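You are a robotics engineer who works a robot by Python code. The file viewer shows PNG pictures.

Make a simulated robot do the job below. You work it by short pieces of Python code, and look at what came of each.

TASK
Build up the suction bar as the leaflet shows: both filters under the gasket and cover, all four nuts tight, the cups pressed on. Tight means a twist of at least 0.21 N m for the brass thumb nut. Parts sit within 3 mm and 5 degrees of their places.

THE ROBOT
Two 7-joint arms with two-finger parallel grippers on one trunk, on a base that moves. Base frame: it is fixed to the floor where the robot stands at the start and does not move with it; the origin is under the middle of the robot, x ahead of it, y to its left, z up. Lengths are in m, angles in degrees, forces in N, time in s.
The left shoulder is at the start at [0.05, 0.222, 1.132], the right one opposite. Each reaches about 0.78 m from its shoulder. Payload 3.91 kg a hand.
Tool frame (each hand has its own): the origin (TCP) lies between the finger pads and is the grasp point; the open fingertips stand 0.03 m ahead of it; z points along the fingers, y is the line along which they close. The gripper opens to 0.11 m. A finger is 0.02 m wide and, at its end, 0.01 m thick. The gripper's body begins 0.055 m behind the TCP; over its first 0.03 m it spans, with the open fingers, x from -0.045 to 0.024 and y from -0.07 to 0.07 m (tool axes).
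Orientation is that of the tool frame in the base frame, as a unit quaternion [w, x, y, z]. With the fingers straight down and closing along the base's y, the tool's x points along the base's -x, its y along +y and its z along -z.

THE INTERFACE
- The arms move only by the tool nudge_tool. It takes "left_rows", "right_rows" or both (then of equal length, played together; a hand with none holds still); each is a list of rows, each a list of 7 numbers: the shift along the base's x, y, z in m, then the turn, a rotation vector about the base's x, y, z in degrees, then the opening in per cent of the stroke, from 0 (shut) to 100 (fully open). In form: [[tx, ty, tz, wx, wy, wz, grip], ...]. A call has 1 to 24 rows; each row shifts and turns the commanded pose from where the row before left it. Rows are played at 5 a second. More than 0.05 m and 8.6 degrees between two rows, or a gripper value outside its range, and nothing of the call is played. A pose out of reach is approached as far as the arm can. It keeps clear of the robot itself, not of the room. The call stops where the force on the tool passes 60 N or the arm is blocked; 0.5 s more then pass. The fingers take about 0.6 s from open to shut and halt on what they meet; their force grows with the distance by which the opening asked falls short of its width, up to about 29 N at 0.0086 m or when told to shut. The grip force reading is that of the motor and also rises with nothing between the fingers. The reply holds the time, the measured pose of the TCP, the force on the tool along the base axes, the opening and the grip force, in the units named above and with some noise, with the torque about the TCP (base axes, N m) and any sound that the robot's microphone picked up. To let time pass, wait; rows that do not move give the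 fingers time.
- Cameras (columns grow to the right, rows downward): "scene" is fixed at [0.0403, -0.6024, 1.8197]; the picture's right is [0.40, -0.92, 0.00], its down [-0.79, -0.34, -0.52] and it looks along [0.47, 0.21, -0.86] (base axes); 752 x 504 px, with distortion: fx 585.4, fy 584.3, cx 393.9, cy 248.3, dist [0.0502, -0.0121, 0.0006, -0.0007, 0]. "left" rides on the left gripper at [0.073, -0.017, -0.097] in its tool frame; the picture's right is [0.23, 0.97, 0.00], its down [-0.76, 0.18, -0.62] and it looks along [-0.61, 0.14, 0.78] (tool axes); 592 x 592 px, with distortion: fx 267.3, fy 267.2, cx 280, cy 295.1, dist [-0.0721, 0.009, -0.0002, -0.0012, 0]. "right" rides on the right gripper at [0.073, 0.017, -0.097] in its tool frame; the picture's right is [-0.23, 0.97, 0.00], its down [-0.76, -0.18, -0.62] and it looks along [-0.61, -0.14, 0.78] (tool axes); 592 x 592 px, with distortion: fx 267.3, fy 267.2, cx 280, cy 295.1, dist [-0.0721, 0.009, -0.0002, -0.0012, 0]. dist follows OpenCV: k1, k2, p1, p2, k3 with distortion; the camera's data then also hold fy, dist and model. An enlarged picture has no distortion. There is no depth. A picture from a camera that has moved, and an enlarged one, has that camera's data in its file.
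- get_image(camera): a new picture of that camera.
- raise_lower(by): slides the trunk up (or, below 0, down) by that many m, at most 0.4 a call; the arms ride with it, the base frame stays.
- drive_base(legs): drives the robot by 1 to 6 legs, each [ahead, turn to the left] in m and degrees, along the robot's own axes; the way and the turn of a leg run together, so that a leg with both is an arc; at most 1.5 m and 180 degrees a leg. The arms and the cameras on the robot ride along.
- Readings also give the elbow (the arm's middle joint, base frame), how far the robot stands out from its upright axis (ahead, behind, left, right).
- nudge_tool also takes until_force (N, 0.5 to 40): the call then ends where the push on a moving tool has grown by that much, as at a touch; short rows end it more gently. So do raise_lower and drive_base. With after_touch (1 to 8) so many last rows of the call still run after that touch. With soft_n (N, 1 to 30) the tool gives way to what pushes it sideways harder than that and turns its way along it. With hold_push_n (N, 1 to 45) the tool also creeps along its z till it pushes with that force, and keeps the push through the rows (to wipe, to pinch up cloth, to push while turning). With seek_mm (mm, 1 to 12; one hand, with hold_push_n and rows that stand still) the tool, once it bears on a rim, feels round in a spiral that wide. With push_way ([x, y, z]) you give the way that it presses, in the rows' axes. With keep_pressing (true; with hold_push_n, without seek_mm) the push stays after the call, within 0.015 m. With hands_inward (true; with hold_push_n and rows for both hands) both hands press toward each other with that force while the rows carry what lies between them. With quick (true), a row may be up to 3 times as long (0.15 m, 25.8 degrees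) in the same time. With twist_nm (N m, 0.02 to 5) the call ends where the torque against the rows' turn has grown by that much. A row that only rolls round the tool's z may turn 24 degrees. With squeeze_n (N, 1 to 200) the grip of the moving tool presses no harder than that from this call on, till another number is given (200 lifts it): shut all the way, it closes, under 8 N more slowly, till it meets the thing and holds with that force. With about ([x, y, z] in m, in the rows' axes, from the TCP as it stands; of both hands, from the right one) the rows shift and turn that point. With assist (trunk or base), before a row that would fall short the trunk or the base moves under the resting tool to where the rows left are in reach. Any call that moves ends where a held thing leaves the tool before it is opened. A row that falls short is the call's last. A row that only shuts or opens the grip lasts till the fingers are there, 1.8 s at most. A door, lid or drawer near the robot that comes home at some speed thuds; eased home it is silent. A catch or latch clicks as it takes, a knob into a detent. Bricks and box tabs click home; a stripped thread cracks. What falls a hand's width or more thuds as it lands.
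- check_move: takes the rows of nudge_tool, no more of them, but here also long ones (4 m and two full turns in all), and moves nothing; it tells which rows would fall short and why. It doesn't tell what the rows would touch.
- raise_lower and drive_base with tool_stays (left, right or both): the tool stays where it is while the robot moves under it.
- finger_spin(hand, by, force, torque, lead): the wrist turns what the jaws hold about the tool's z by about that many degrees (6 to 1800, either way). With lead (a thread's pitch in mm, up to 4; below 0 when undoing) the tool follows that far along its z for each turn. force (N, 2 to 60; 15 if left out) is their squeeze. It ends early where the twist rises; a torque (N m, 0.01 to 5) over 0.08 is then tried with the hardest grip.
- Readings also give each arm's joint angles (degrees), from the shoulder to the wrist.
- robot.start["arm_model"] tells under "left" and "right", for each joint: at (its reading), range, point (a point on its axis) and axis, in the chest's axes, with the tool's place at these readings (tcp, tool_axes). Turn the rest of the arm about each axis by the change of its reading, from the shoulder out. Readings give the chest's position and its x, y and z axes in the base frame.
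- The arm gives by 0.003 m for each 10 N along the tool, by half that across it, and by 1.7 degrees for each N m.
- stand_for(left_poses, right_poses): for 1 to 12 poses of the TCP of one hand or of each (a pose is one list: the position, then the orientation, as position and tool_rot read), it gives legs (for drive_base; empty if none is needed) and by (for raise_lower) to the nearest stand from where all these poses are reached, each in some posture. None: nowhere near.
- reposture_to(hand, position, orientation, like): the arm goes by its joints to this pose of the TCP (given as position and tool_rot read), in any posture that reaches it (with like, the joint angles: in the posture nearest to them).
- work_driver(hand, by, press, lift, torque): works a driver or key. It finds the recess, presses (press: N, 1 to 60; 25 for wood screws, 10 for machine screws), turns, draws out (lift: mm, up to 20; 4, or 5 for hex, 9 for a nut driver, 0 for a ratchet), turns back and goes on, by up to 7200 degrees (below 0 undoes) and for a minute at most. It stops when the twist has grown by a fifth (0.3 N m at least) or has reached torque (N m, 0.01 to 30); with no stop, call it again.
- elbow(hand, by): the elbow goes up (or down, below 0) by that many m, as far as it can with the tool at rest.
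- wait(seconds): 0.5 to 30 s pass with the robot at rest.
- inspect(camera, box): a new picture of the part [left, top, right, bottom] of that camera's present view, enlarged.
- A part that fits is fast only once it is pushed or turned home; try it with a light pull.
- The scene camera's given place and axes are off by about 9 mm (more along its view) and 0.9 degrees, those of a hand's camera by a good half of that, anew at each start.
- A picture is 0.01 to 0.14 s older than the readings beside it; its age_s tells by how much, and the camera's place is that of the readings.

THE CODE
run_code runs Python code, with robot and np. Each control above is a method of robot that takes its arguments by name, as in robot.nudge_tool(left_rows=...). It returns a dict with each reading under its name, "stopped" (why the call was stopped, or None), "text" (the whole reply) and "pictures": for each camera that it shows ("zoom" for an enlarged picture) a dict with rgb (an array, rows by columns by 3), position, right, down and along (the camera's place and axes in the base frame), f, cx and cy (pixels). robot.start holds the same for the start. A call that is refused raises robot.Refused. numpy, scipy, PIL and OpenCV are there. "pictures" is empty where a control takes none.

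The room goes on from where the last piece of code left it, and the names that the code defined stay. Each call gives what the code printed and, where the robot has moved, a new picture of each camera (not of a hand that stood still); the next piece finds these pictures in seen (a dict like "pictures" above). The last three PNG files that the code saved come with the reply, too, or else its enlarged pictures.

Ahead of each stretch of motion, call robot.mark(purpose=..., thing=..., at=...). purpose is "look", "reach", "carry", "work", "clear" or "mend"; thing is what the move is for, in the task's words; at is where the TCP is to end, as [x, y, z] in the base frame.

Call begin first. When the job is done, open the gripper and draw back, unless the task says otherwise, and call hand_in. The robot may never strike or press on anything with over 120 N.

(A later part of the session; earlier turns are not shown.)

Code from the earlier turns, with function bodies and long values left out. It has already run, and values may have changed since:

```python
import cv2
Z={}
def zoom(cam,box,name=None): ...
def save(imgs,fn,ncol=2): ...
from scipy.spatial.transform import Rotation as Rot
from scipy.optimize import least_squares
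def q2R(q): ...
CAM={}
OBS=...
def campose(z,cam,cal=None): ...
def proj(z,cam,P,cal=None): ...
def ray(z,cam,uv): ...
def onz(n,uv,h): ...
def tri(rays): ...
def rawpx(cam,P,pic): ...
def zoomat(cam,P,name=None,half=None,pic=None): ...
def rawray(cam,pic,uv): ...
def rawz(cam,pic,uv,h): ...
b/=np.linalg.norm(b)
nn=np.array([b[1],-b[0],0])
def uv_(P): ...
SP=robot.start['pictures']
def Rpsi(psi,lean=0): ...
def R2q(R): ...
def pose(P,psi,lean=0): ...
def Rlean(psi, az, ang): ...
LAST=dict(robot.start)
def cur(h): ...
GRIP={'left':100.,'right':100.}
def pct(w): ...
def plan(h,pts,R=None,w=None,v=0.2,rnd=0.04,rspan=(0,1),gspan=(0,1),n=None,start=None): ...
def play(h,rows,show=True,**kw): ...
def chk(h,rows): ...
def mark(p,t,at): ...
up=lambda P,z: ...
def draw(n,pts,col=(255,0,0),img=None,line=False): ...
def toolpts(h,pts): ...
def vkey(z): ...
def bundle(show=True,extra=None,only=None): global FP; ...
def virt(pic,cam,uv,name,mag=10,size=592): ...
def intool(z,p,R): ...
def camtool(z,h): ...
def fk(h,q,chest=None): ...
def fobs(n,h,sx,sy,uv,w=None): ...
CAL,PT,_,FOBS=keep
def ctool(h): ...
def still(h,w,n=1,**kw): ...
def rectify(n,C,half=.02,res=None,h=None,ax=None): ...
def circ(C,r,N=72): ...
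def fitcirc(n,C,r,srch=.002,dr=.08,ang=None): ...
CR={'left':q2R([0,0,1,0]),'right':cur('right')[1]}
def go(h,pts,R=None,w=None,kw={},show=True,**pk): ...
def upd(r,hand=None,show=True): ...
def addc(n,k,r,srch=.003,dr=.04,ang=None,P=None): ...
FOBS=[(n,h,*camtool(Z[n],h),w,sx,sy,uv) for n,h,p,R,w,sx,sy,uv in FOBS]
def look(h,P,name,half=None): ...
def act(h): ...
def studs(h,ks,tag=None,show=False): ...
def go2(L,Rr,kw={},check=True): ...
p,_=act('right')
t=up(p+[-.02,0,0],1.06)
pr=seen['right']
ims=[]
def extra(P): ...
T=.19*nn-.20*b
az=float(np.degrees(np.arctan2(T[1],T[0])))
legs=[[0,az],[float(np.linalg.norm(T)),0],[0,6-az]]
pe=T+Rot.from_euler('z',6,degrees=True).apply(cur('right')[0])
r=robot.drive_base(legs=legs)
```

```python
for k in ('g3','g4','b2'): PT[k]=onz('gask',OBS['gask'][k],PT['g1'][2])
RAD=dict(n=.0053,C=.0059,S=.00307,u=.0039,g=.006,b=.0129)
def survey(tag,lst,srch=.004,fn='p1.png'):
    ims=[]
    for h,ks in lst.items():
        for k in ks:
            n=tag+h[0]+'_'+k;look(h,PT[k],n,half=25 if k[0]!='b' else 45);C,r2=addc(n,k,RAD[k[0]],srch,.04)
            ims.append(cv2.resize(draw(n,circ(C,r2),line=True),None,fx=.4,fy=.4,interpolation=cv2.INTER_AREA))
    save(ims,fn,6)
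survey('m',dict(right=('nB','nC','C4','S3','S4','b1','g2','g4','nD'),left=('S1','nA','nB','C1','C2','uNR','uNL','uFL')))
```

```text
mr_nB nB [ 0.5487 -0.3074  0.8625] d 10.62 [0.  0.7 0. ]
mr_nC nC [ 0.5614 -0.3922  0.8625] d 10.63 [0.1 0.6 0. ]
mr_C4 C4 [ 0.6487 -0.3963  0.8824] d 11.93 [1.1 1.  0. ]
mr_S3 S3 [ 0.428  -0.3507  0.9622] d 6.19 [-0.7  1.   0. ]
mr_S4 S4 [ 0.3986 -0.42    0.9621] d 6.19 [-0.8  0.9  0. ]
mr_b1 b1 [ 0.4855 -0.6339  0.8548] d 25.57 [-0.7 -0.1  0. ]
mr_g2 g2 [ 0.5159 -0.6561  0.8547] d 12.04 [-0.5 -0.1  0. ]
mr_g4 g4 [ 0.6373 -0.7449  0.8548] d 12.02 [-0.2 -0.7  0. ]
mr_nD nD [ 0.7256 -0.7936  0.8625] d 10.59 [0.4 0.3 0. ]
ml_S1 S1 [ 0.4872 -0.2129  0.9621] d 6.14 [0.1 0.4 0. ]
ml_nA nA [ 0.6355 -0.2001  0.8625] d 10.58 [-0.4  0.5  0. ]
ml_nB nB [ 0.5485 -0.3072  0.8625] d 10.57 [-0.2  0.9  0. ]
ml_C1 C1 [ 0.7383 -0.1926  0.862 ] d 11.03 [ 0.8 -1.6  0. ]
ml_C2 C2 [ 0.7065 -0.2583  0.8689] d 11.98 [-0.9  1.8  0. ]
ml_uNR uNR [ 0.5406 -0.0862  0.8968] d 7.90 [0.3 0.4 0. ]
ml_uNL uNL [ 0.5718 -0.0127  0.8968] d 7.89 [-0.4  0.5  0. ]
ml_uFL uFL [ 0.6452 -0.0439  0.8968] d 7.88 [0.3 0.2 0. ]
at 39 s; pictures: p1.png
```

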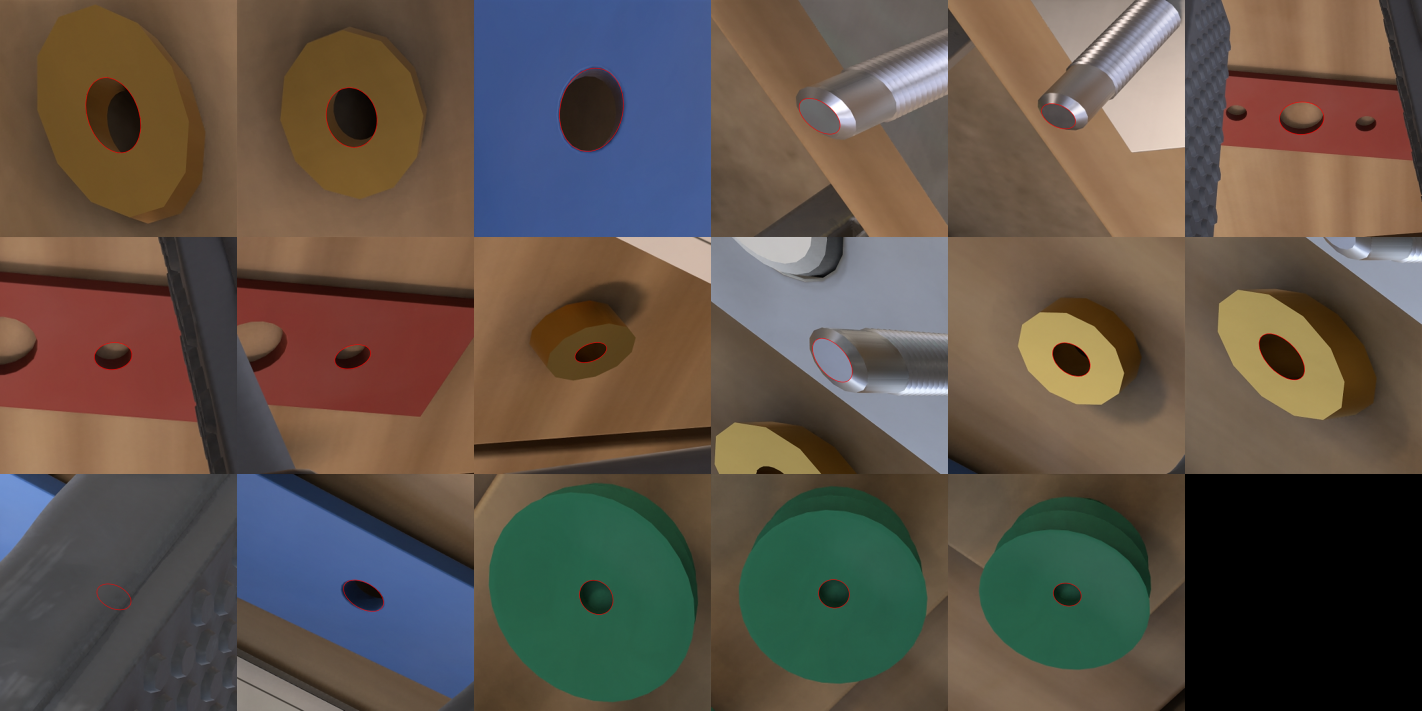

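```python
OBS.pop('ml_C1')
def bundle(show=True,extra=None,only=None):
    global FP
    names={}
    for n,o in OBS.items():
        for k in o: names.setdefault(k,[]).append(n)
    names={k:v for k,v in names.items() if len({tuple(np.round(Z[n]['position'],2)) for n in v})>1}
    ks=list(names);cams=list(CAL)
    views=list({vkey(Z[n]) for n in OBS if CAM[n]!='scene'});nk=len(ks);o1=21+3*nk
    x0=np.concatenate([CAL[c] for c in cams]+[[.01,.0008,.03]]+[tri([ray(Z[n],CAM[n],OBS[n][k]) for n in names[k]]) for k in ks]+[np.zeros(6*len(views))])
    L=[(n,k) for n,o in OBS.items() for k in o if k in names]
    pos=np.array([Z[n]['position'] for n,k in L]);Rm=np.array([campose(Z[n],CAM[n],np.zeros(6))[1] for n,k in L])
    ci=np.array([cams.index(CAM[n]) for n,k in L]);vi=np.array([views.index(vkey(Z[n])) if CAM[n]!='scene' else len(views) for n,k in L]);ki=np.array([ks.index(k) for n,k in L])
    ob=np.array([(np.array(OBS[n][k])-[Z[n]['cx'],Z[n]['cy']])/Z[n]['f'] for n,k in L]);sg=np.array([max(1/Z[n]['f'],.0003 if CAM[n]=='scene' else .0008) for n,k in L])
    def res(x):
        cal=x[:18].reshape(3,6);Pm=x[21:o1].reshape(-1,3);V=np.vstack([x[o1:].reshape(-1,6),np.zeros(6)])
        c6=cal[ci]+V[vi];c=Rot.from_rotvec(c6[:,3:]).inv().apply(np.einsum('ni,nij->nj',Pm[ki]-pos,Rm)-c6[:,:3])
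        r=[((c[:,:2]/c[:,2:]-ob)/sg[:,None]).ravel()];a,d,zt=x[18:21]
        for n,h,p,R,w,sx,sy,uv in FOBS: r.append((proj(Z[n],h,p+R.apply([sx*a,sy*(w/2+d),zt]),cal[cams.index(h)])-uv)/(Z[n]['f']*.002))
        r.append((x[18:21]-[.01,.0008,.03])/[.001,.001,.0006])
        r.append((cal/(np.array([[1],[.6],[.6]])*[.005,.005,.008,.009,.009,.009])).ravel())
        r.append((V[:-1]/[.0009,.0009,.0005,.0015,.0015,.0015]).ravel())
        if extra: r.append(np.array(extra(dict(zip(ks,Pm)))))
        return np.concatenate(r)
    s=least_squares(res,x0,x_scale=1e-3,loss='soft_l1',f_scale=2)
    sd=np.sqrt(np.diag(np.linalg.inv(s.jac.T@s.jac)))
    for i,c in enumerate(cams): CAL[c]=s.x[6*i:6*i+6]
    for i,k in enumerate(ks): PT[k]=s.x[21+3*i:24+3*i]
    FP=s.x[18:21]
    print('rms %.2f'%np.sqrt(np.mean(s.fun**2)),[(L[i//2] if i<2*len(L) else int(i-2*len(L)),round(float(s.fun[i]),1)) for i in np.argsort(-np.abs(s.fun))[:4]],'finger',FP*1e3)
    for i,c in enumerate(cams): print(c,np.round(CAL[c][:3]*1e3,1),np.round(np.degrees(CAL[c][3:]),2),'sd',np.round(sd[6*i:6*i+3]*1e3,1),np.round(np.degrees(sd[6*i+3:6*i+6]),2))
    for i,k in enumerate(ks):
        if only is None or k in only: print(k,PT[k],np.round(sd[21+3*i:24+3*i]*1e3,1))
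    return s
s=bundle(extra=extra)
b=PT['S1']-PT['S4'];b[2]=0;print(np.linalg.norm(b)/3);b/=np.linalg.norm(b);nn=np.array([b[1],-b[0],0]);PSI=np.degrees(np.arctan2(nn[1],nn[0]))-90;RB=Rpsi(PSI)
gd=PT['g4']-PT['g1'];PSG=np.degrees(np.arctan2(gd[1],gd[0]));GC=(PT['g4']+PT['g1'])/2;print(PSI,PSG,GC,np.linalg.norm(gd)/3,'width',np.linalg.norm(PT['gc1']-PT['gc2']))
def drop(n,P,uv):
    "how far under P the pixel uv lies"
    zs=np.linspace(0,.06,601);return zs[np.argmin(np.linalg.norm(proj(Z[n],CAM[n],P-zs[:,None]*[0,0,1])-uv,axis=1))]
print('gasket thick',drop('b_g',onz('b_g',(429,476),PT['gc2'][2]),(349,462)),'cover thick',drop('i_k',onz('i_k',(282,287),PT['kNR'][2]),(241,261)),'nut',drop('e_nC',onz('e_nC',(153,414),PT['nC'][2]),(104,412)))
rows=plan('right',[up(GC,1.02),up(GC,.915)],Rpsi(PSG),w=.072,v=.2,rnd=.08,rspan=(0,.9),start=(act('right')[0],CR['right']));chk('right',rows)
BC=(PT['S1']+PT['S4'])/2;p=act('right')[0]
seq=[(up(GC,1.),PSG+106.07),(up(GC,.88),0),(up(GC,1.02),0),(up(BC,1.02),PSI-PSG),(up(BC,.952),0)];rr=[]
for q,a in seq: rr.append([*map(float,q-p),0,0,float(a),50]);p=q
chk('right',rr)
```

```text
rms 0.38 [(('barR', 'F1'), 1.8), (39, 1.8), (25, -1.7), (('r3', 'kFL'), -1.4)] finger [ 9.7226  0.8602 29.783 ]
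scene [-8.5 -0.5 -4.1] [ 0.42 -0.35 -0.32] sd [1.4 1.6 1.4] [0.08 0.08 0.06]
left [-1.4 -3.   1.3] [-0.05  0.14 -0.12] sd [0.3 0.5 0.7] [0.1  0.08 0.07]
right [-3.9 -3.6  8.7] [ 0.22 -0.16  0.25] sd [0.2 0.4 0.7] [0.06 0.07 0.06]
S1 [ 0.4875 -0.2128  0.9621] [0.3 0.4 0.9]
S2 [ 0.4583 -0.2819  0.9621] [0.3 0.4 0.9]
H1 [ 0.4728 -0.2473  0.9218] [0.3 0.4 0.9]
cFL [ 0.5265 -0.1893  0.9218] [0.5 0.5 0.9]
cNL [ 0.4771 -0.1684  0.9218] [0.5 0.5 0.9]
nB [ 0.5493 -0.3075  0.8621] [0.4 0.4 0.9]
S3 [ 0.4291 -0.3509  0.9622] [0.3 0.4 0.9]
S4 [ 0.3999 -0.42    0.9621] [0.3 0.4 0.9]
H2 [ 0.4144 -0.3855  0.9218] [0.3 0.4 0.9]
cFR [ 0.4096 -0.4646  0.9218] [0.4 0.5 0.9]
cNR [ 0.3607 -0.444   0.9218] [0.4 0.4 0.9]
F1 [ 0.4716 -0.5059  0.8759] [0.4 0.5 0.9]
uFL [ 0.6458 -0.0435  0.8961] [0.7 0.5 1.1]
uFR [ 0.6146 -0.1171  0.8961] [0.6 0.5 1.1]
uNR [ 0.5411 -0.086   0.8961] [0.5 0.5 1.1]
C1 [ 0.7384 -0.1907  0.861 ] [0.7 0.6 1.1]
C2 [ 0.7087 -0.2593  0.8674] [0.6 0.6 1. ]
C3 [ 0.6791 -0.3278  0.8738] [0.5 0.5 1. ]
C4 [ 0.6494 -0.3965  0.8802] [0.5 0.5 1. ]
nA [ 0.6364 -0.2001  0.8621] [0.6 0.5 1. ]
kFL [ 0.777  -0.1673  0.8583] [2.  1.1 2.2]
kNL [ 0.7312 -0.1451  0.8551] [1.8 1.1 2.2]
kFR [ 0.6594 -0.4408  0.8827] [1.2 0.6 1.6]
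kNR [ 0.6106 -0.4207  0.8828] [0.5 0.6 1. ]
nC [ 0.5619 -0.3923  0.8621] [0.4 0.5 0.9]
F2 [ 0.2676 -0.5721  0.8759] [0.4 0.5 0.9]
uNL [ 0.5723 -0.0124  0.8961] [0.6 0.5 1.1]
gc1 [ 0.4417 -0.567   0.8549] [0.5 0.5 0.9]
gc2 [ 0.4102 -0.6104  0.8548] [0.5 0.6 0.9]
g1 [ 0.4562 -0.6107  0.8549] [0.5 0.6 0.9]
g2 [ 0.5166 -0.6553  0.8549] [0.6 0.7 0.9]
g4 [ 0.6376 -0.7437  0.8549] [0.7 0.9 0.9]
b1 [ 0.4864 -0.633   0.8549] [0.5 0.7 0.9]
nD [ 0.7258 -0.7934  0.8621] [0.8 1.  0.9]
F2b [ 0.3098 -0.5397  0.8759] [0.5 0.5 0.9]
0.07500643922434858
-112.91243464609212 -36.23712808772362 [ 0.5469 -0.6772  0.8549] 0.07496771187386572 width 0.05369285869703139
gasket thick 0.0049 cover thick 0.007299999999999999 nut 0.012199999999999999
11 every row is in reach
5 every row is in reach
at 39 s; pictures: scene
```

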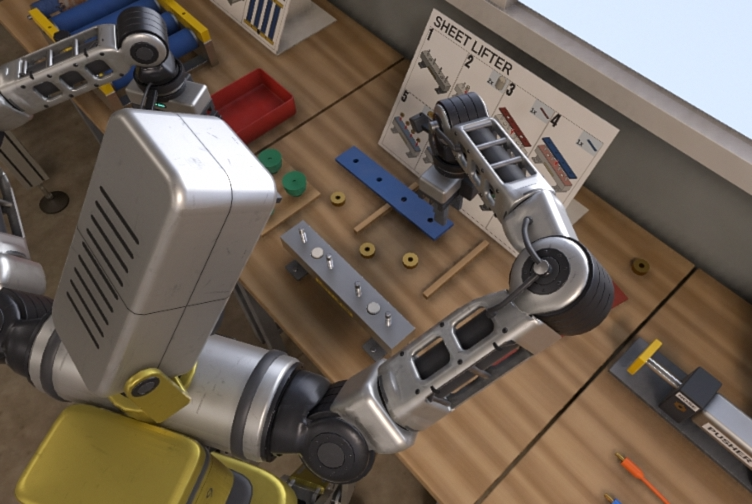

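```python
RG=Rpsi(PSG)
mark('reach','gasket',up(GC,.8805))
go('right',[up(GC,1.01),up(GC,.897)],RG,w=.072,v=.18,rnd=.08,rspan=(0,.9))
PT['g3']=PT['g1']+gd*2/3;PT['b2']=PT['g1']+gd*5/6
survey('n',dict(right=('b1','g2','g3','b2')),.003)
```

```text
t: 42.5 | position: [0.5477, -0.6752, 0.8973] | contact_force: [-0.5, 0.4, -0.3] | ft_torque: [-0.02, -0.03, 0.0] | grip_width: 0.0722 | gripper_force: 0.1 | joint angles: [-48.7, 104.5, 32.1, 93.5, -81.2, 72.2, -125.2]
  at [ 0.5474 -0.6755  0.8972] err mm [0.5 1.7 0.2] rot err [-0.07  0.14 -0.13] read-cam [0.3 0.3 0.1]
nr_b1 b1 [ 0.4861 -0.6321  0.8549] d 25.56 [-0.4  0.9  0. ]
nr_g2 g2 [ 0.5165 -0.6543  0.8549] d 12.07 [-0.1  1.   0. ]
nr_g3 g3 [ 0.577  -0.6986  0.8549] d 12.02 [-0.1  0.7  0. ]
nr_b2 b2 [ 0.6073 -0.7208  0.8549] d 25.52 [-0.   0.7  0. ]
at 42 s; pictures: scene, right, p1.png
```

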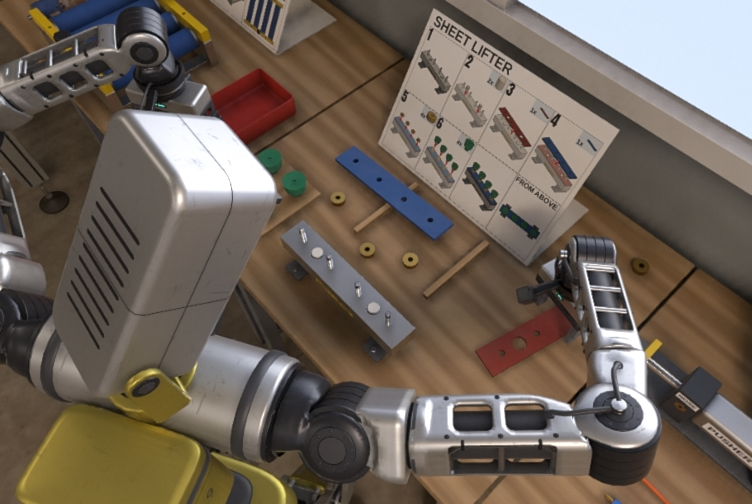

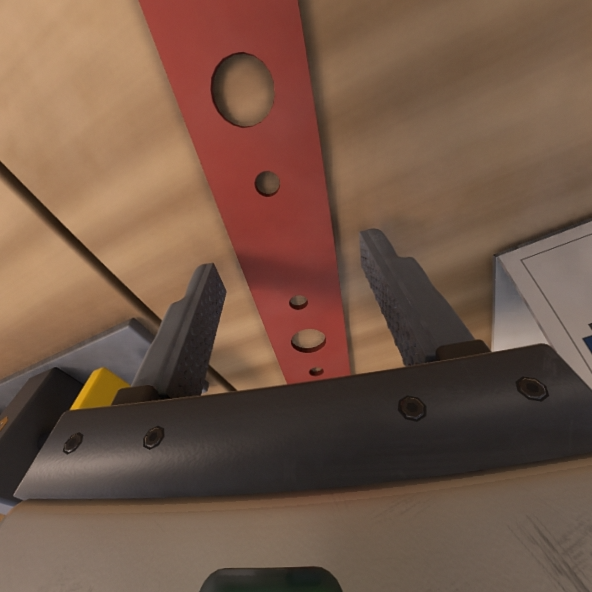

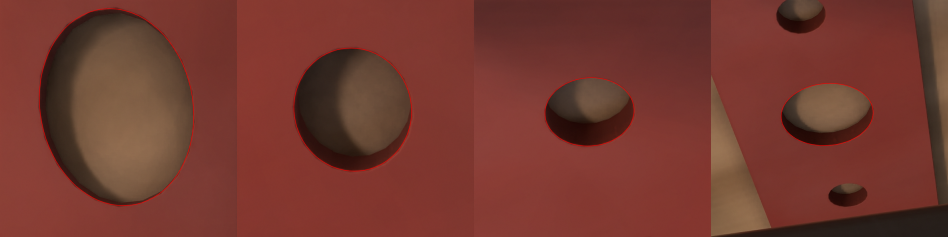

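```python
t=up(GC+[-.0001,.0008,0],.874)
mark('reach','gasket',up(t,.8805))
p,_=act('right')
rows=[[*map(float,up(t,.887)-p),0,0,0,GRIP['right']],[0,0,-.004,0,0,0,GRIP['right']]]+[[0,0,-.0012,0,0,0,GRIP['right']]]*9
r=play('right',rows,until_force=2.5);print(act('right')[0])
```

```text
t: 44.5 | position: [0.5471, -0.6781, 0.8799] | contact_force: [-0.1, -0.4, 0.2] | ft_torque: [0.02, 0.02, 0.04] | grip_width: 0.0722 | gripper_force: 0.0 | joint angles: [-49.1, 106.5, 27.7, 92.7, -79.5, 67.4, -125.7] | stopped in row 6 (right hand): the force on the tool changed by as much as was asked; the commanded pose now lies on the row's line, as far along as the tool got
STOPPED stopped in row 6 (right hand): the force on the tool changed by as much as was asked; the commanded pose now lies on the row's line, as far along as the tool got
[ 0.5467 -0.6781  0.8798]
at 44 s; pictures: scene, right
```

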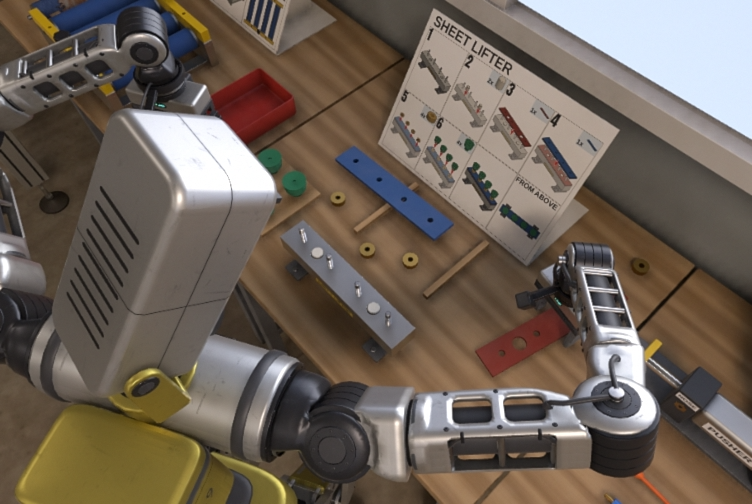

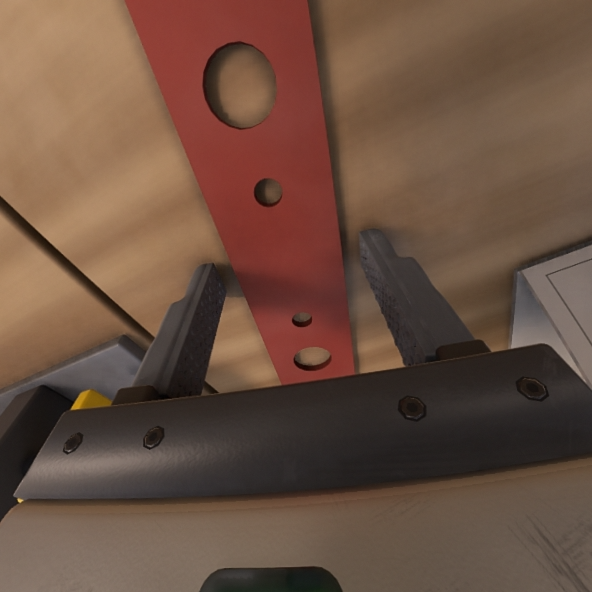

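```python
r=play('right',[[0,0,.0003,0,0,0,pct(.060)],[0,0,0,0,0,0,pct(.042)]],squeeze_n=20)
def held(h,ks,guess,tag='tmp',srch=.003):
    p,Ra=act(h);o={};ims=[]
    for k in ks:
        n=tag+k;look(h,guess[k],n,half=30 if k[0]!='b' else 55);C,r2=fitcirc(n,guess[k],RAD[k[0]],srch,.04);o[k]=Ra.inv().apply(C-p)
        print('  ',k,np.round(o[k]*1e3,2),'d %.2f'%(2e3*r2));ims.append(cv2.resize(draw(n,circ(C,r2),line=True),None,fx=.5,fy=.5,interpolation=cv2.INTER_AREA))
    return o,ims
HG,ims=held('right',('b1','g2','g3','b2'),PT);save(ims,'p1.png',4)
```

```text
t: 45.4 | position: [0.5471, -0.678, 0.8799] | contact_force: [-0.6, 0.3, 0.5] | ft_torque: [-0.03, 0.01, -0.04] | grip_width: 0.0534 | gripper_force: 19.5 | joint angles: [-49.1, 106.5, 27.7, 92.7, -79.5, 67.4, -125.7]
   b1 [75.8  -0.2  24.95] d 25.48
   g2 [38.29 -0.02 24.97] d 12.03
   g3 [-36.63   0.27  24.85] d 12.01
   b2 [-74.04   0.38  24.82] d 25.43
at 45 s; pictures: scene, right, p1.png
```

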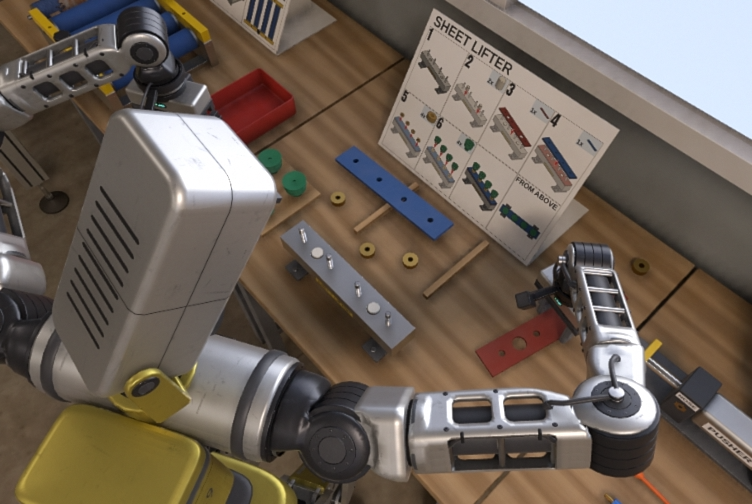

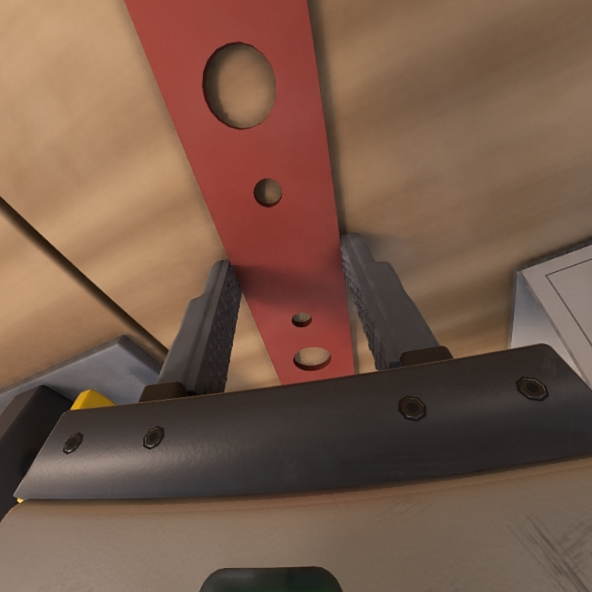

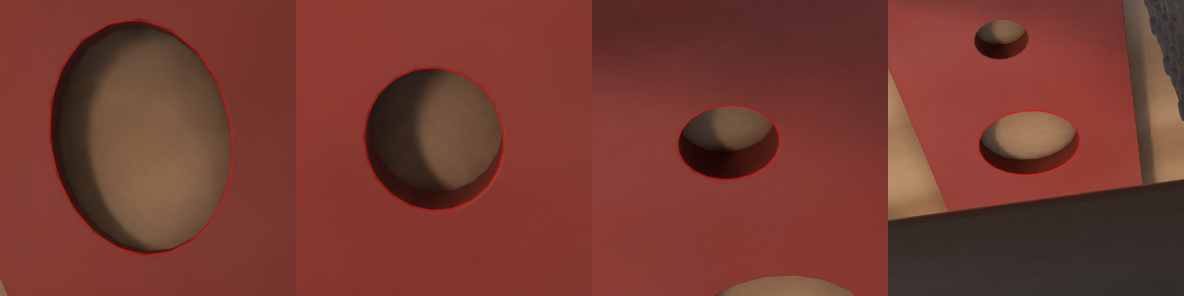

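```python
hc=np.mean(list(HG.values()),0);dd=HG['b1']-HG['b2'];yo=np.degrees(np.arctan2(dd[1],dd[0]));print(hc,yo)
RP=Rpsi(PSI+yo);t=BC+[0,0,.005+.007]-RP.apply(hc)
p,_=act('right');way=[up(p,1.025),up(t,1.025),t]
rows=plan('right',way,RP,v=.16,rnd=.06,rspan=(.12,.88),start=(p,CR['right']));txt=robot.check_move(right_rows=rows)['text'];print(len(rows),txt);assert txt.startswith('every')
mark('carry','gasket',up(t,.952))
go('right',way,RP,v=.16,rnd=.06,rspan=(.12,.88))
p,Ra=act('right')
H2_,ims=held('right',('b1','g2','g3','b2'),{k:p+Ra.apply(v) for k,v in HG.items()},'o_')
save([draw('o_b1',circ(PT['H1'],.012),line=True),draw('o_g2',circ(PT['S2'],.00307),line=True),draw('o_g3',circ(PT['S3'],.00307),line=True),draw('o_b2',circ(PT['S4'],.00307),line=True)],'p1.png')
```

```text
[0.0009 0.0001 0.0249] -0.2205602177362159
22 every row is in reach
t: 50.3 | position: [0.4446, -0.3177, 1.0009] | contact_force: [-0.7, -1.3, -1.2] | ft_torque: [0.04, -0.03, -0.02] | grip_width: 0.0536 | gripper_force: 19.3 | joint angles: [-55.0, 146.8, 64.9, 122.6, -67.0, 71.9, 19.1]
  at [ 0.4443 -0.3172  1.0005] err mm [ 1.  -0.1  1.5] rot err [-0.04  0.04 -0.06] read-cam [ 0.3 -0.5  0.4]
   b1 [75.61  0.35 24.95] d 24.30
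   g2 [38.24  0.04 24.97] d 11.97
   g3 [-36.68   0.35  24.85] d 11.98
   b2 [-74.12   0.52  24.82] d 25.48
at 50 s; pictures: scene, right, p1.png
```

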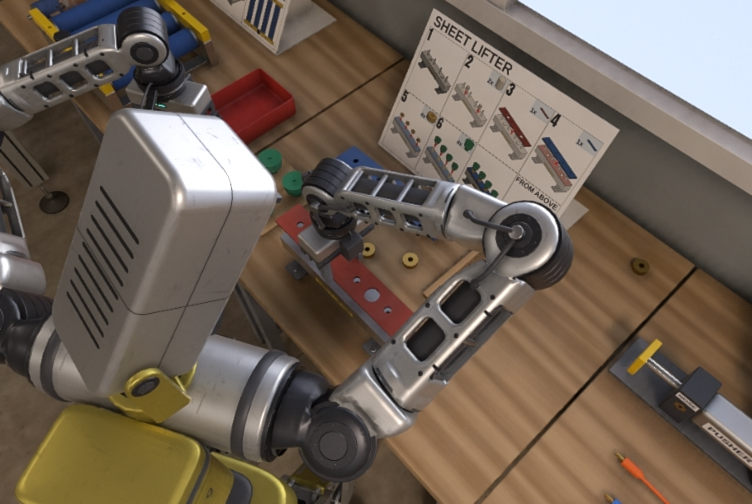

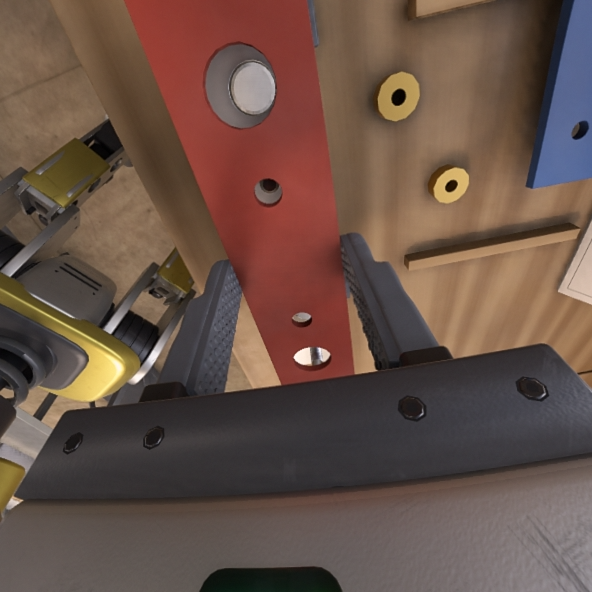

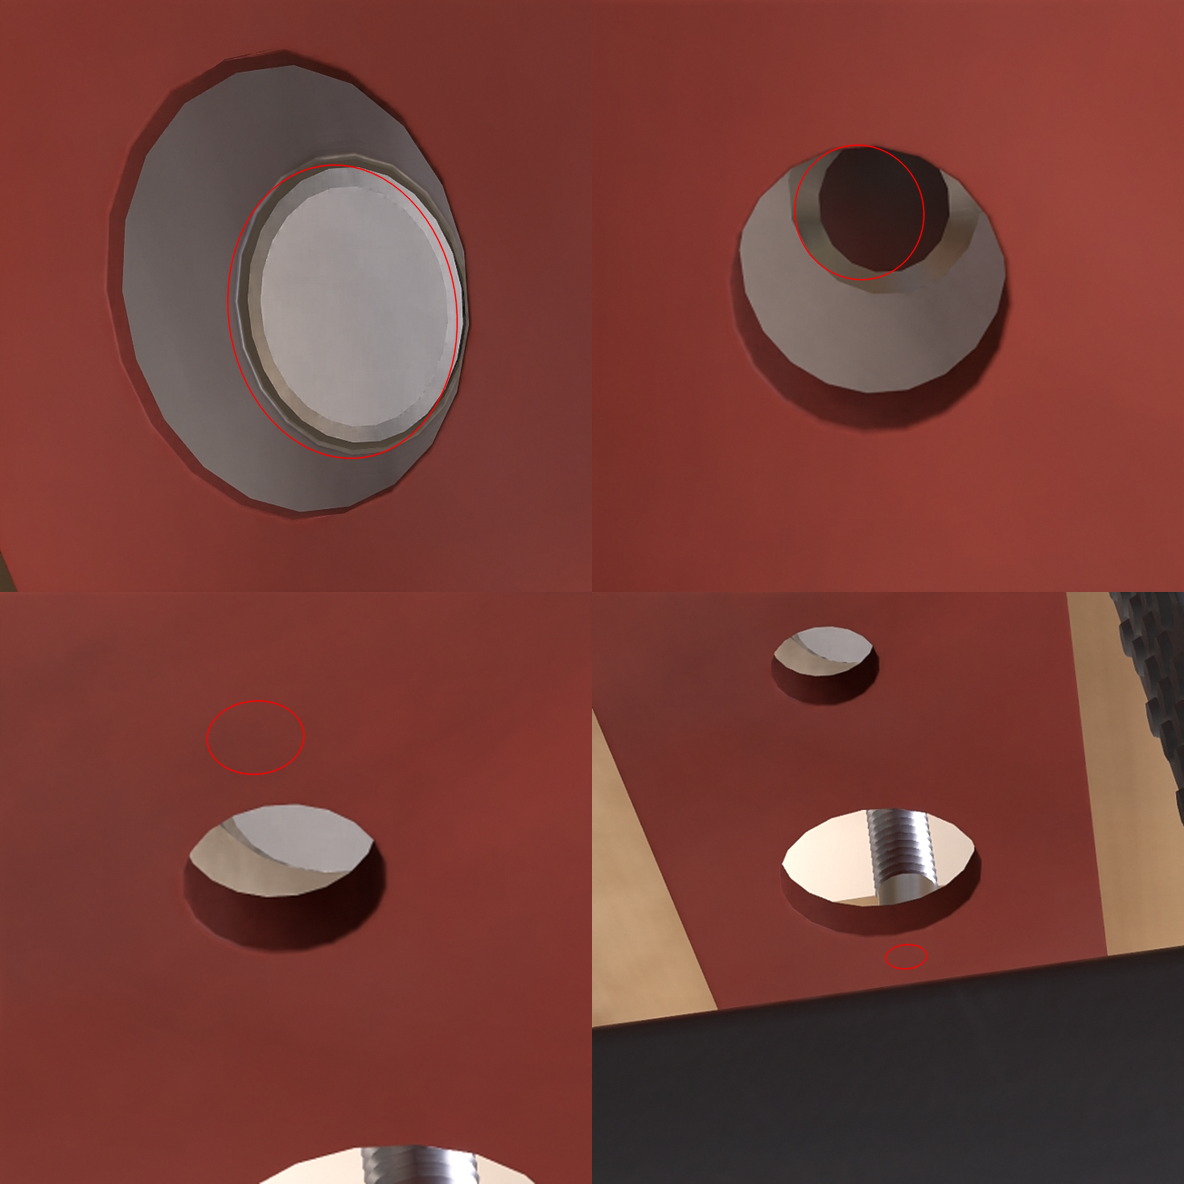

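```python
ds=[]
for n,k,rr in (('o_g2','S2',.00307),('o_b1','H1',.012)):
    C,r2=fitcirc(n,PT[k],rr,.002,.02);ds.append(C-PT[k]);print(k,(C-PT[k])*1e3,r2)
for k in ('nB','nC'):
    look('right',PT[k],'o_'+k);C,r2=addc('o_'+k,k,.0053,.003,.02)
d=np.mean(ds,0);p,Ra=act('right')
ex=dd/np.linalg.norm(dd)
for k,x in (('S1',.1125),('S2',.0375),('S3',-.0375),('S4',-.1125)): print(k,(PT[k]+d-(p+Ra.apply(hc+ex*x)))*1e3)
look('scene',PT['H2']+[0,0,.05],'tmp',half=45);im=None
for x in (-.0375,-.1125): im=draw('tmp',circ(p-d+Ra.apply(hc+ex*x),.006),img=im,line=True)
look('left',PT['S1'],'tmp2',half=50)
im2=draw('tmp2',circ(p-d+Ra.apply(hc+ex*.1125),.006),line=True)
save([im,im2],'p1.png')
t=up(BC+d-Ra.apply(hc),.9515);chk('right',plan('right',[up(t,.996),t],v=.03,rnd=.002,start=(p,CR['right'])))
```

```text
S2 [ 1.172  -0.4211  0.    ] 0.0030772042666666662
H1 [1.0949 0.0486 0.    ] 0.0116256
o_nB nB [ 0.5509 -0.3079  0.8621] d 10.58 [ 1.6 -0.4  0. ]
o_nC nC [ 0.5637 -0.3928  0.8621] d 10.58 [ 1.7 -0.5  0. ]
S1 [  0.0327  -0.0482 -13.2897]
S2 [  0.0753  -0.0934 -13.4303]
S3 [  0.1535  -0.126  -13.4969]
S4 [  0.2269  -0.1518 -13.6589]
11 every row is in reach
at 50 s; pictures: scene, p1.png
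```

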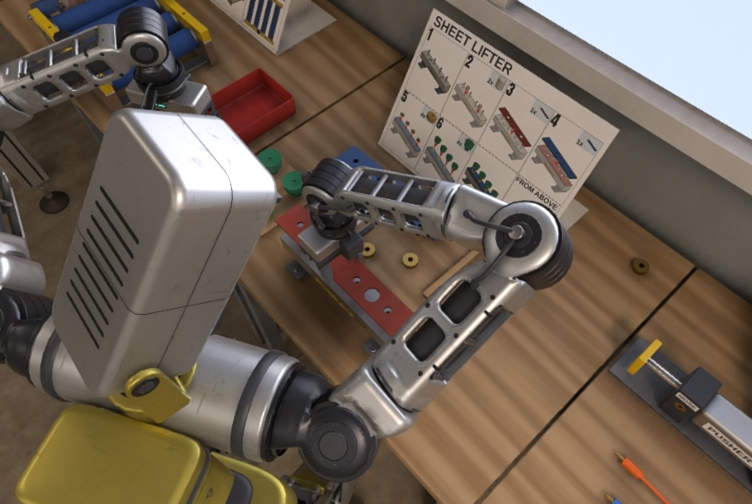

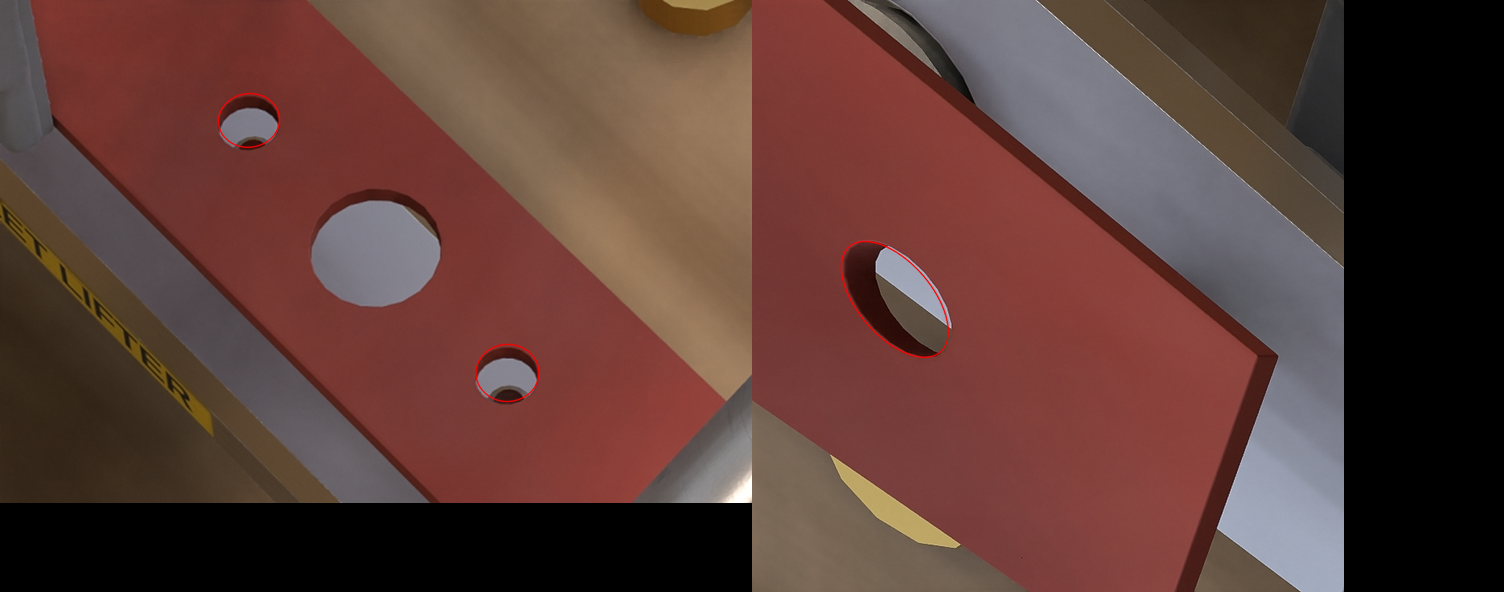

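```python
mark('carry','gasket',t)
r=go('right',[t],v=.03,kw=dict(until_force=4))
look('scene',PT['H2'],'tmp',half=45);look('left',PT['S1']-[0,0,.03],'tmp2',half=60);save([Z['tmp'],Z['tmp2']],'p1.png')
```

```text
t: 53.0 | position: [0.4437, -0.3178, 0.9526] | contact_force: [0.3, -0.1, 2.7] | ft_torque: [0.08, 0.02, 0.01] | grip_width: 0.0536 | gripper_force: 19.0 | joint angles: [-64.1, 146.7, 64.7, 123.7, -76.9, 69.9, 23.2]
  at [ 0.4434 -0.3177  0.9521] err mm [-1.  -0.3  0.6] rot err [ 0.14  0.09 -0.09] read-cam [ 0.3 -0.1  0.5]
at 53 s; pictures: scene, right, p1.png
```

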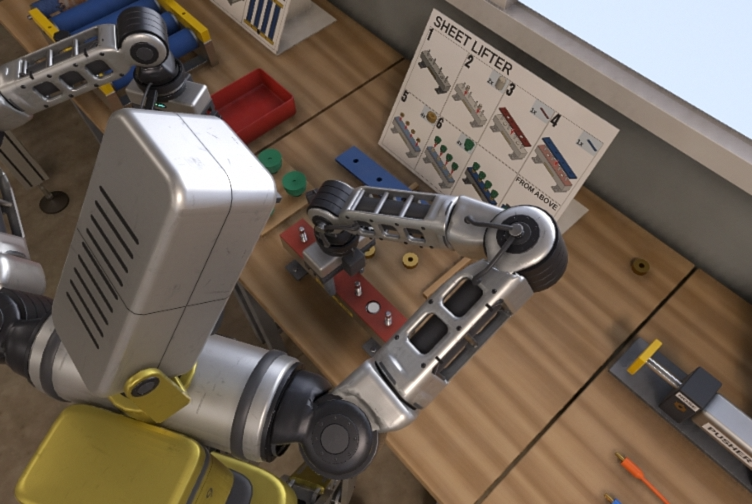

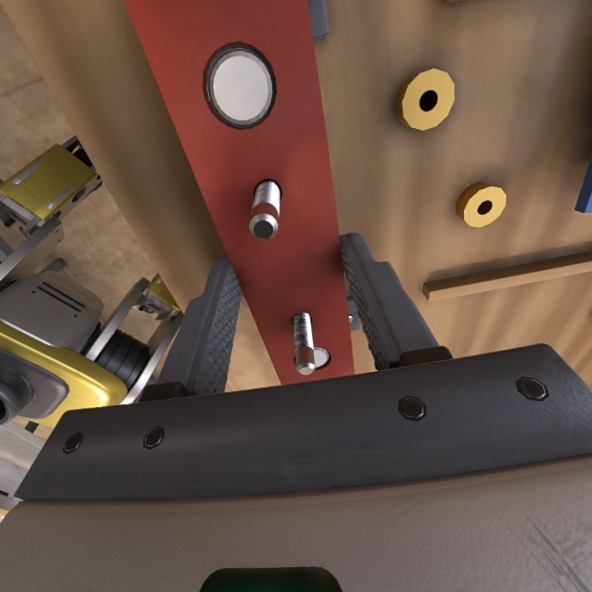

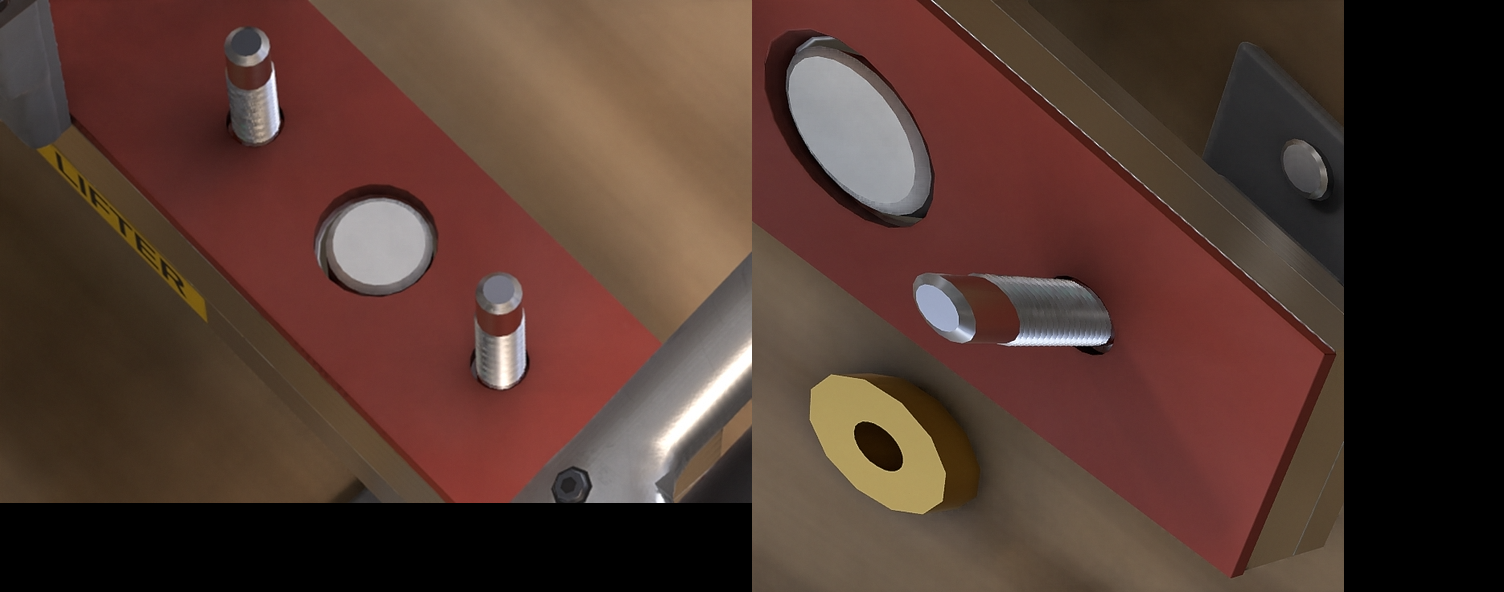

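```python
B=rawz('scene',SP['scene'],(528,266),.85);p_,d_=rawray('scene',SP['scene'],(619,129));Tt=p_+d_*((B-p_)@b)/(d_@b);print(uv_(B),uv_(Tt))
kx=PT['C1']-PT['C4'];kx/=np.linalg.norm(kx);ky=np.cross([0,0,-1],kx);ky/=np.linalg.norm(ky);kz=np.cross(kx,ky)
RK=Rot.from_matrix(np.array([kx,ky,kz]).T);KC=(PT['C1']+PT['C4'])/2;print(uv_(KC),(RK*RB.inv()).as_rotvec(degrees=True))
tK=KC-kz*(.030-.0065);p,_=act('right')
way=[up(p,1.025),up(tK-kz*.1,1.025),tK-kz*.02]
rows=plan('right',way,RK,w=.074,v=.18,rnd=.05,rspan=(.2,.9),start=(p,CR['right']));chk('right',rows)
chk('right',rows+[[*map(float,kz*.02),0,0,0,60]])
```

```text
[ 0.829  -0.3018  0.85  ] [ 0.9689 -0.3018  1.1223]
[ 0.7534 -0.0003  0.8706] [-4.4928  1.9211 -0.4767]
16 right hand would fall short: row 6, 7, 8, 9, 10, 11, 12, 13, 14 (row 6: joint 1, 2 at its end (1 is at the shoulder); short by 0.02 m and 0.0 degrees; another posture of the arm reaches the last pose; with assist the robot looks for a place from which the rows are in reach)
17 right hand would fall short: row 6, 7, 8, 9, 10, 11, 12, 13, 14, 17 (row 6: joint 1, 2 at its end (1 is at the shoulder); short by 0.02 m and 0.0 degrees; another posture of the arm reaches the last pose; with assist the robot looks for a place from which the rows are in reach)
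at 53 s; pictures: scene
```

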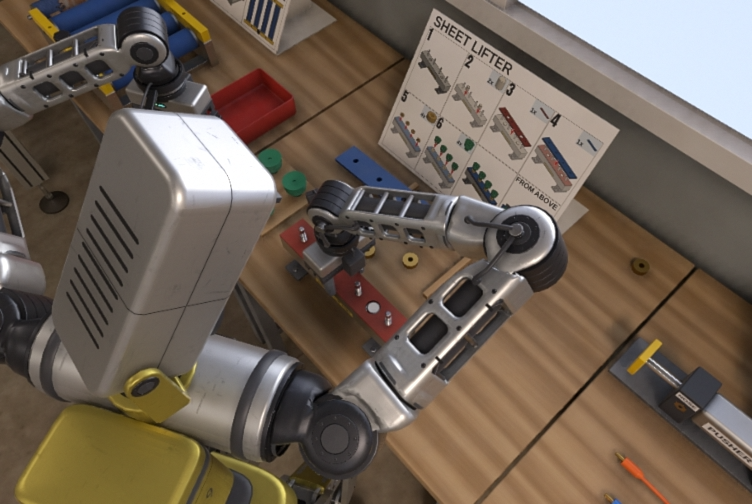

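```python
def fkw(h,q):
    m=robot.start['arm_model'][h];R=Rot.identity();t=np.zeros(3);J=[]
    for a0,a,pp,ax in zip(m['at'],q,m['point'],m['axis']):
        J.append(R.apply(pp)+t)
        Ri=Rot.from_rotvec(np.array(ax)/np.linalg.norm(ax)*np.radians(a-a0));t=t+R.apply(np.array(pp)-Ri.apply(pp));R=R*Ri
    Rc=Rot.from_matrix(np.array(LAST['chest axes']).T);c=np.array(LAST['chest position'])
    return Rc.apply(R.apply(m['tcp'])+t)+c,Rc*R*Rot.from_matrix(np.array(m['tool_axes']).T),Rc.apply(np.array(J))+c
def ik(h,P,R,q0,ez=None):
    lim=np.array(robot.start['arm_model'][h]['range'])
    def f(q):
        p,Rq,J=fkw(h,q);return np.r_[(p-P)*1e3,(Rq*R.inv()).as_rotvec(degrees=True)*3,(q-q0)*.002,0 if ez is None else (J[3][2]-ez)*20]
    s=least_squares(f,np.clip(q0,lim[:,0]+.1,lim[:,1]-.1),bounds=(lim[:,0],lim[:,1]));return s.x,np.linalg.norm(s.fun[:6])
q=np.array(LAST['right_joint angles']);print(fkw('right',q)[0],fkw('right',q)[2][3],LAST['right_elbow'])
A=up(p,1.07);qa,e=ik('right',A,RP,q);print(qa,e)
E=up(tK-kz*.1-.03*nn,1.05)
for q0 in ([100,10,-100,50,-70,80,0],[90,10,-70,50,-100,90,0]):
    qb,e=ik('right',E,RK,np.array(q0,float));print(qb,e,fkw('right',qb)[2][3])
    for f in np.linspace(0,1,9):
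        P,Rq,J=fkw('right',qa+(qb-qa)*f);u=np.clip((P-A)@(E-A)/((E-A)@(E-A)),0,1)
        print('  ',P,Rq.apply([0,0,1]),'off %.3f'%np.linalg.norm(P-A-u*(E-A)),J[3])
```

```text
[ 0.4442 -0.3164  0.9518] [ 0.4252 -0.5888  1.2361] [0.4284, -0.5908, 1.238]
[-52.8172 144.4379  75.7032 118.034  -59.7065  84.0195  16.8895] 4.19735861906111e-05
[ 106.7447    5.4931 -103.2312   44.4626  -72.0394   98.542   -22.3563] 9.564688959872148e-05 [ 0.4589 -0.4448  1.2123]
   [ 0.4434 -0.3177  1.07  ] [ 0.  0. -1.] off 0.000 [ 0.3949 -0.6015  1.2799]
   [ 0.5264 -0.4569  1.1195] [ 0.1299  0.0401 -0.9907] off 0.162 [ 0.3133 -0.6821  1.2857]
   [ 0.5419 -0.5952  1.1226] [ 0.1956  0.1917 -0.9618] off 0.297 [ 0.2466 -0.7392  1.2341]
   [ 0.5414 -0.6654  1.0587] [ 0.2023  0.4233 -0.8831] off 0.360 [ 0.2256 -0.7624  1.1481]
   [ 0.5656 -0.6358  0.9744] [ 0.111   0.6432 -0.7576] off 0.348 [ 0.2607 -0.7471  1.0667]
   [ 0.6051 -0.5294  0.9269] [-0.0874  0.737  -0.6702] off 0.274 [ 0.3357 -0.6968  1.0268]
   [ 0.6322 -0.4047  0.9301] [-0.2877  0.629  -0.7222] off 0.175 [ 0.4157 -0.6211  1.0468]
   [ 0.6479 -0.3139  0.9688] [-0.3038  0.3272 -0.8948] off 0.091 [ 0.4642 -0.5331  1.1183]
   [ 0.6704 -0.2722  1.05  ] [-0.0338 -0.0782 -0.9964] off 0.000 [ 0.4589 -0.4448  1.2123]
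[ 96.1253   5.3816 -75.5345  44.4615 -98.3582 109.4281 -21.4183] 8.698443436886146e-05 [ 0.4679 -0.4432  1.1676]
   [ 0.4434 -0.3177  1.07  ] [ 0.  0. -1.] off 0.000 [ 0.3949 -0.6015  1.2799]
   [ 0.5322 -0.4561  1.1285] [ 0.1828  0.0143 -0.983 ] off 0.166 [ 0.3163 -0.6814  1.284 ]
   [ 0.5495 -0.6038  1.1418] [ 0.2664  0.0958 -0.9591] off 0.311 [ 0.2504 -0.7382  1.2341]
   [ 0.5443 -0.694   1.0832] [ 0.272   0.2677 -0.9243] off 0.389 [ 0.2257 -0.7622  1.1501]
   [ 0.5635 -0.6881  0.9922] [ 0.1937  0.4774 -0.8571] off 0.394 [ 0.2537 -0.7491  1.0661]
   [ 0.608  -0.5965  0.9307] [ 0.0222  0.6111 -0.7913] off 0.332 [ 0.3226 -0.701   1.0169]
   [ 0.6478 -0.4668  0.9271] [-0.1729  0.5622 -0.8087] off 0.226 [ 0.4028 -0.626   1.0227]
   [ 0.6662 -0.3503  0.9709] [-0.231   0.3062 -0.9235] off 0.111 [ 0.4595 -0.536   1.0808]
   [ 0.6704 -0.2722  1.05  ] [-0.0338 -0.0782 -0.9964] off 0.000 [ 0.4679 -0.4432  1.1676]
at 53 s; pictures: none, as the robot has not moved
```

```python
A=np.array([.47,-.36,1.09])
rows=plan('right',[up(p,1.02),A],v=.16,rnd=.02,start=(p,CR['right']));txt=robot.check_move(right_rows=rows)['text'];print(txt);assert txt.startswith('every')
mark('clear','gasket',A)
still('right',.074)
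go('right',[up(p,1.02),A],v=.16,rnd=.02)
mark('reach','cover',tK)
ok=False
for E in (up(tK-kz*.1-.02*nn,1.04),np.array([.64,-.33,1.04]),np.array([.62,-.39,1.04]),np.array([.60,-.45,1.04]),np.array([.58,-.5,1.04])):
    qb,e=ik('right',E,RK,np.array([100,10,-100,50,-70,80,0.]),ez=1.19)
    try:
        r=robot.reposture_to(hand='right',position=list(map(float,E)),orientation=R2q(RK),like=list(map(float,qb)));ok=True;print('went to',E,qb);upd(r,'right');CR['right']=RK;break
    except robot.Refused as ex_: print(E,'refused:',ex_)
```

```text
every row is in reach
t: 53.6 | position: [0.4441, -0.3168, 0.9508] | contact_force: [-0.2, -0.1, 0.5] | mean force: [0.03, -0.02, 1.09] | ft_torque: [0.03, 0.02, 0.01] | grip_width: 0.0746 | gripper_force: 0.0 | joint angles: [-64.1, 146.7, 64.6, 123.8, -77.1, 69.8, 23.3]
t: 55.4 | position: [0.4691, -0.3609, 1.0923] | contact_force: [0.5, -0.7, -0.1] | ft_torque: [0.02, 0.0, 0.0] | grip_width: 0.0746 | gripper_force: 0.1 | joint angles: [-50.6, 137.2, 74.3, 114.7, -59.2, 89.5, 7.8]
  at [ 0.4687 -0.3612  1.0913] err mm [-1.3 -1.2  1.3] rot err [0.12 0.05 0.07] read-cam [0.4 0.3 1. ]
went to [ 0.6797 -0.2761  1.04  ] [101.6817   5.0096 -93.4629  41.1495 -82.4746 101.6294 -23.8214]
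t: 61.3 | position: [0.6805, -0.2757, 1.0415] | contact_force: [-0.1, 0.5, 0.8] | ft_torque: [-0.01, -0.02, -0.01] | grip_width: 0.0746 | gripper_force: 0.1 | joint angles: [101.3, 4.6, -92.5, 40.2, -83.4, 102.2, -24.5]
at 61 s; pictures: scene, right
```

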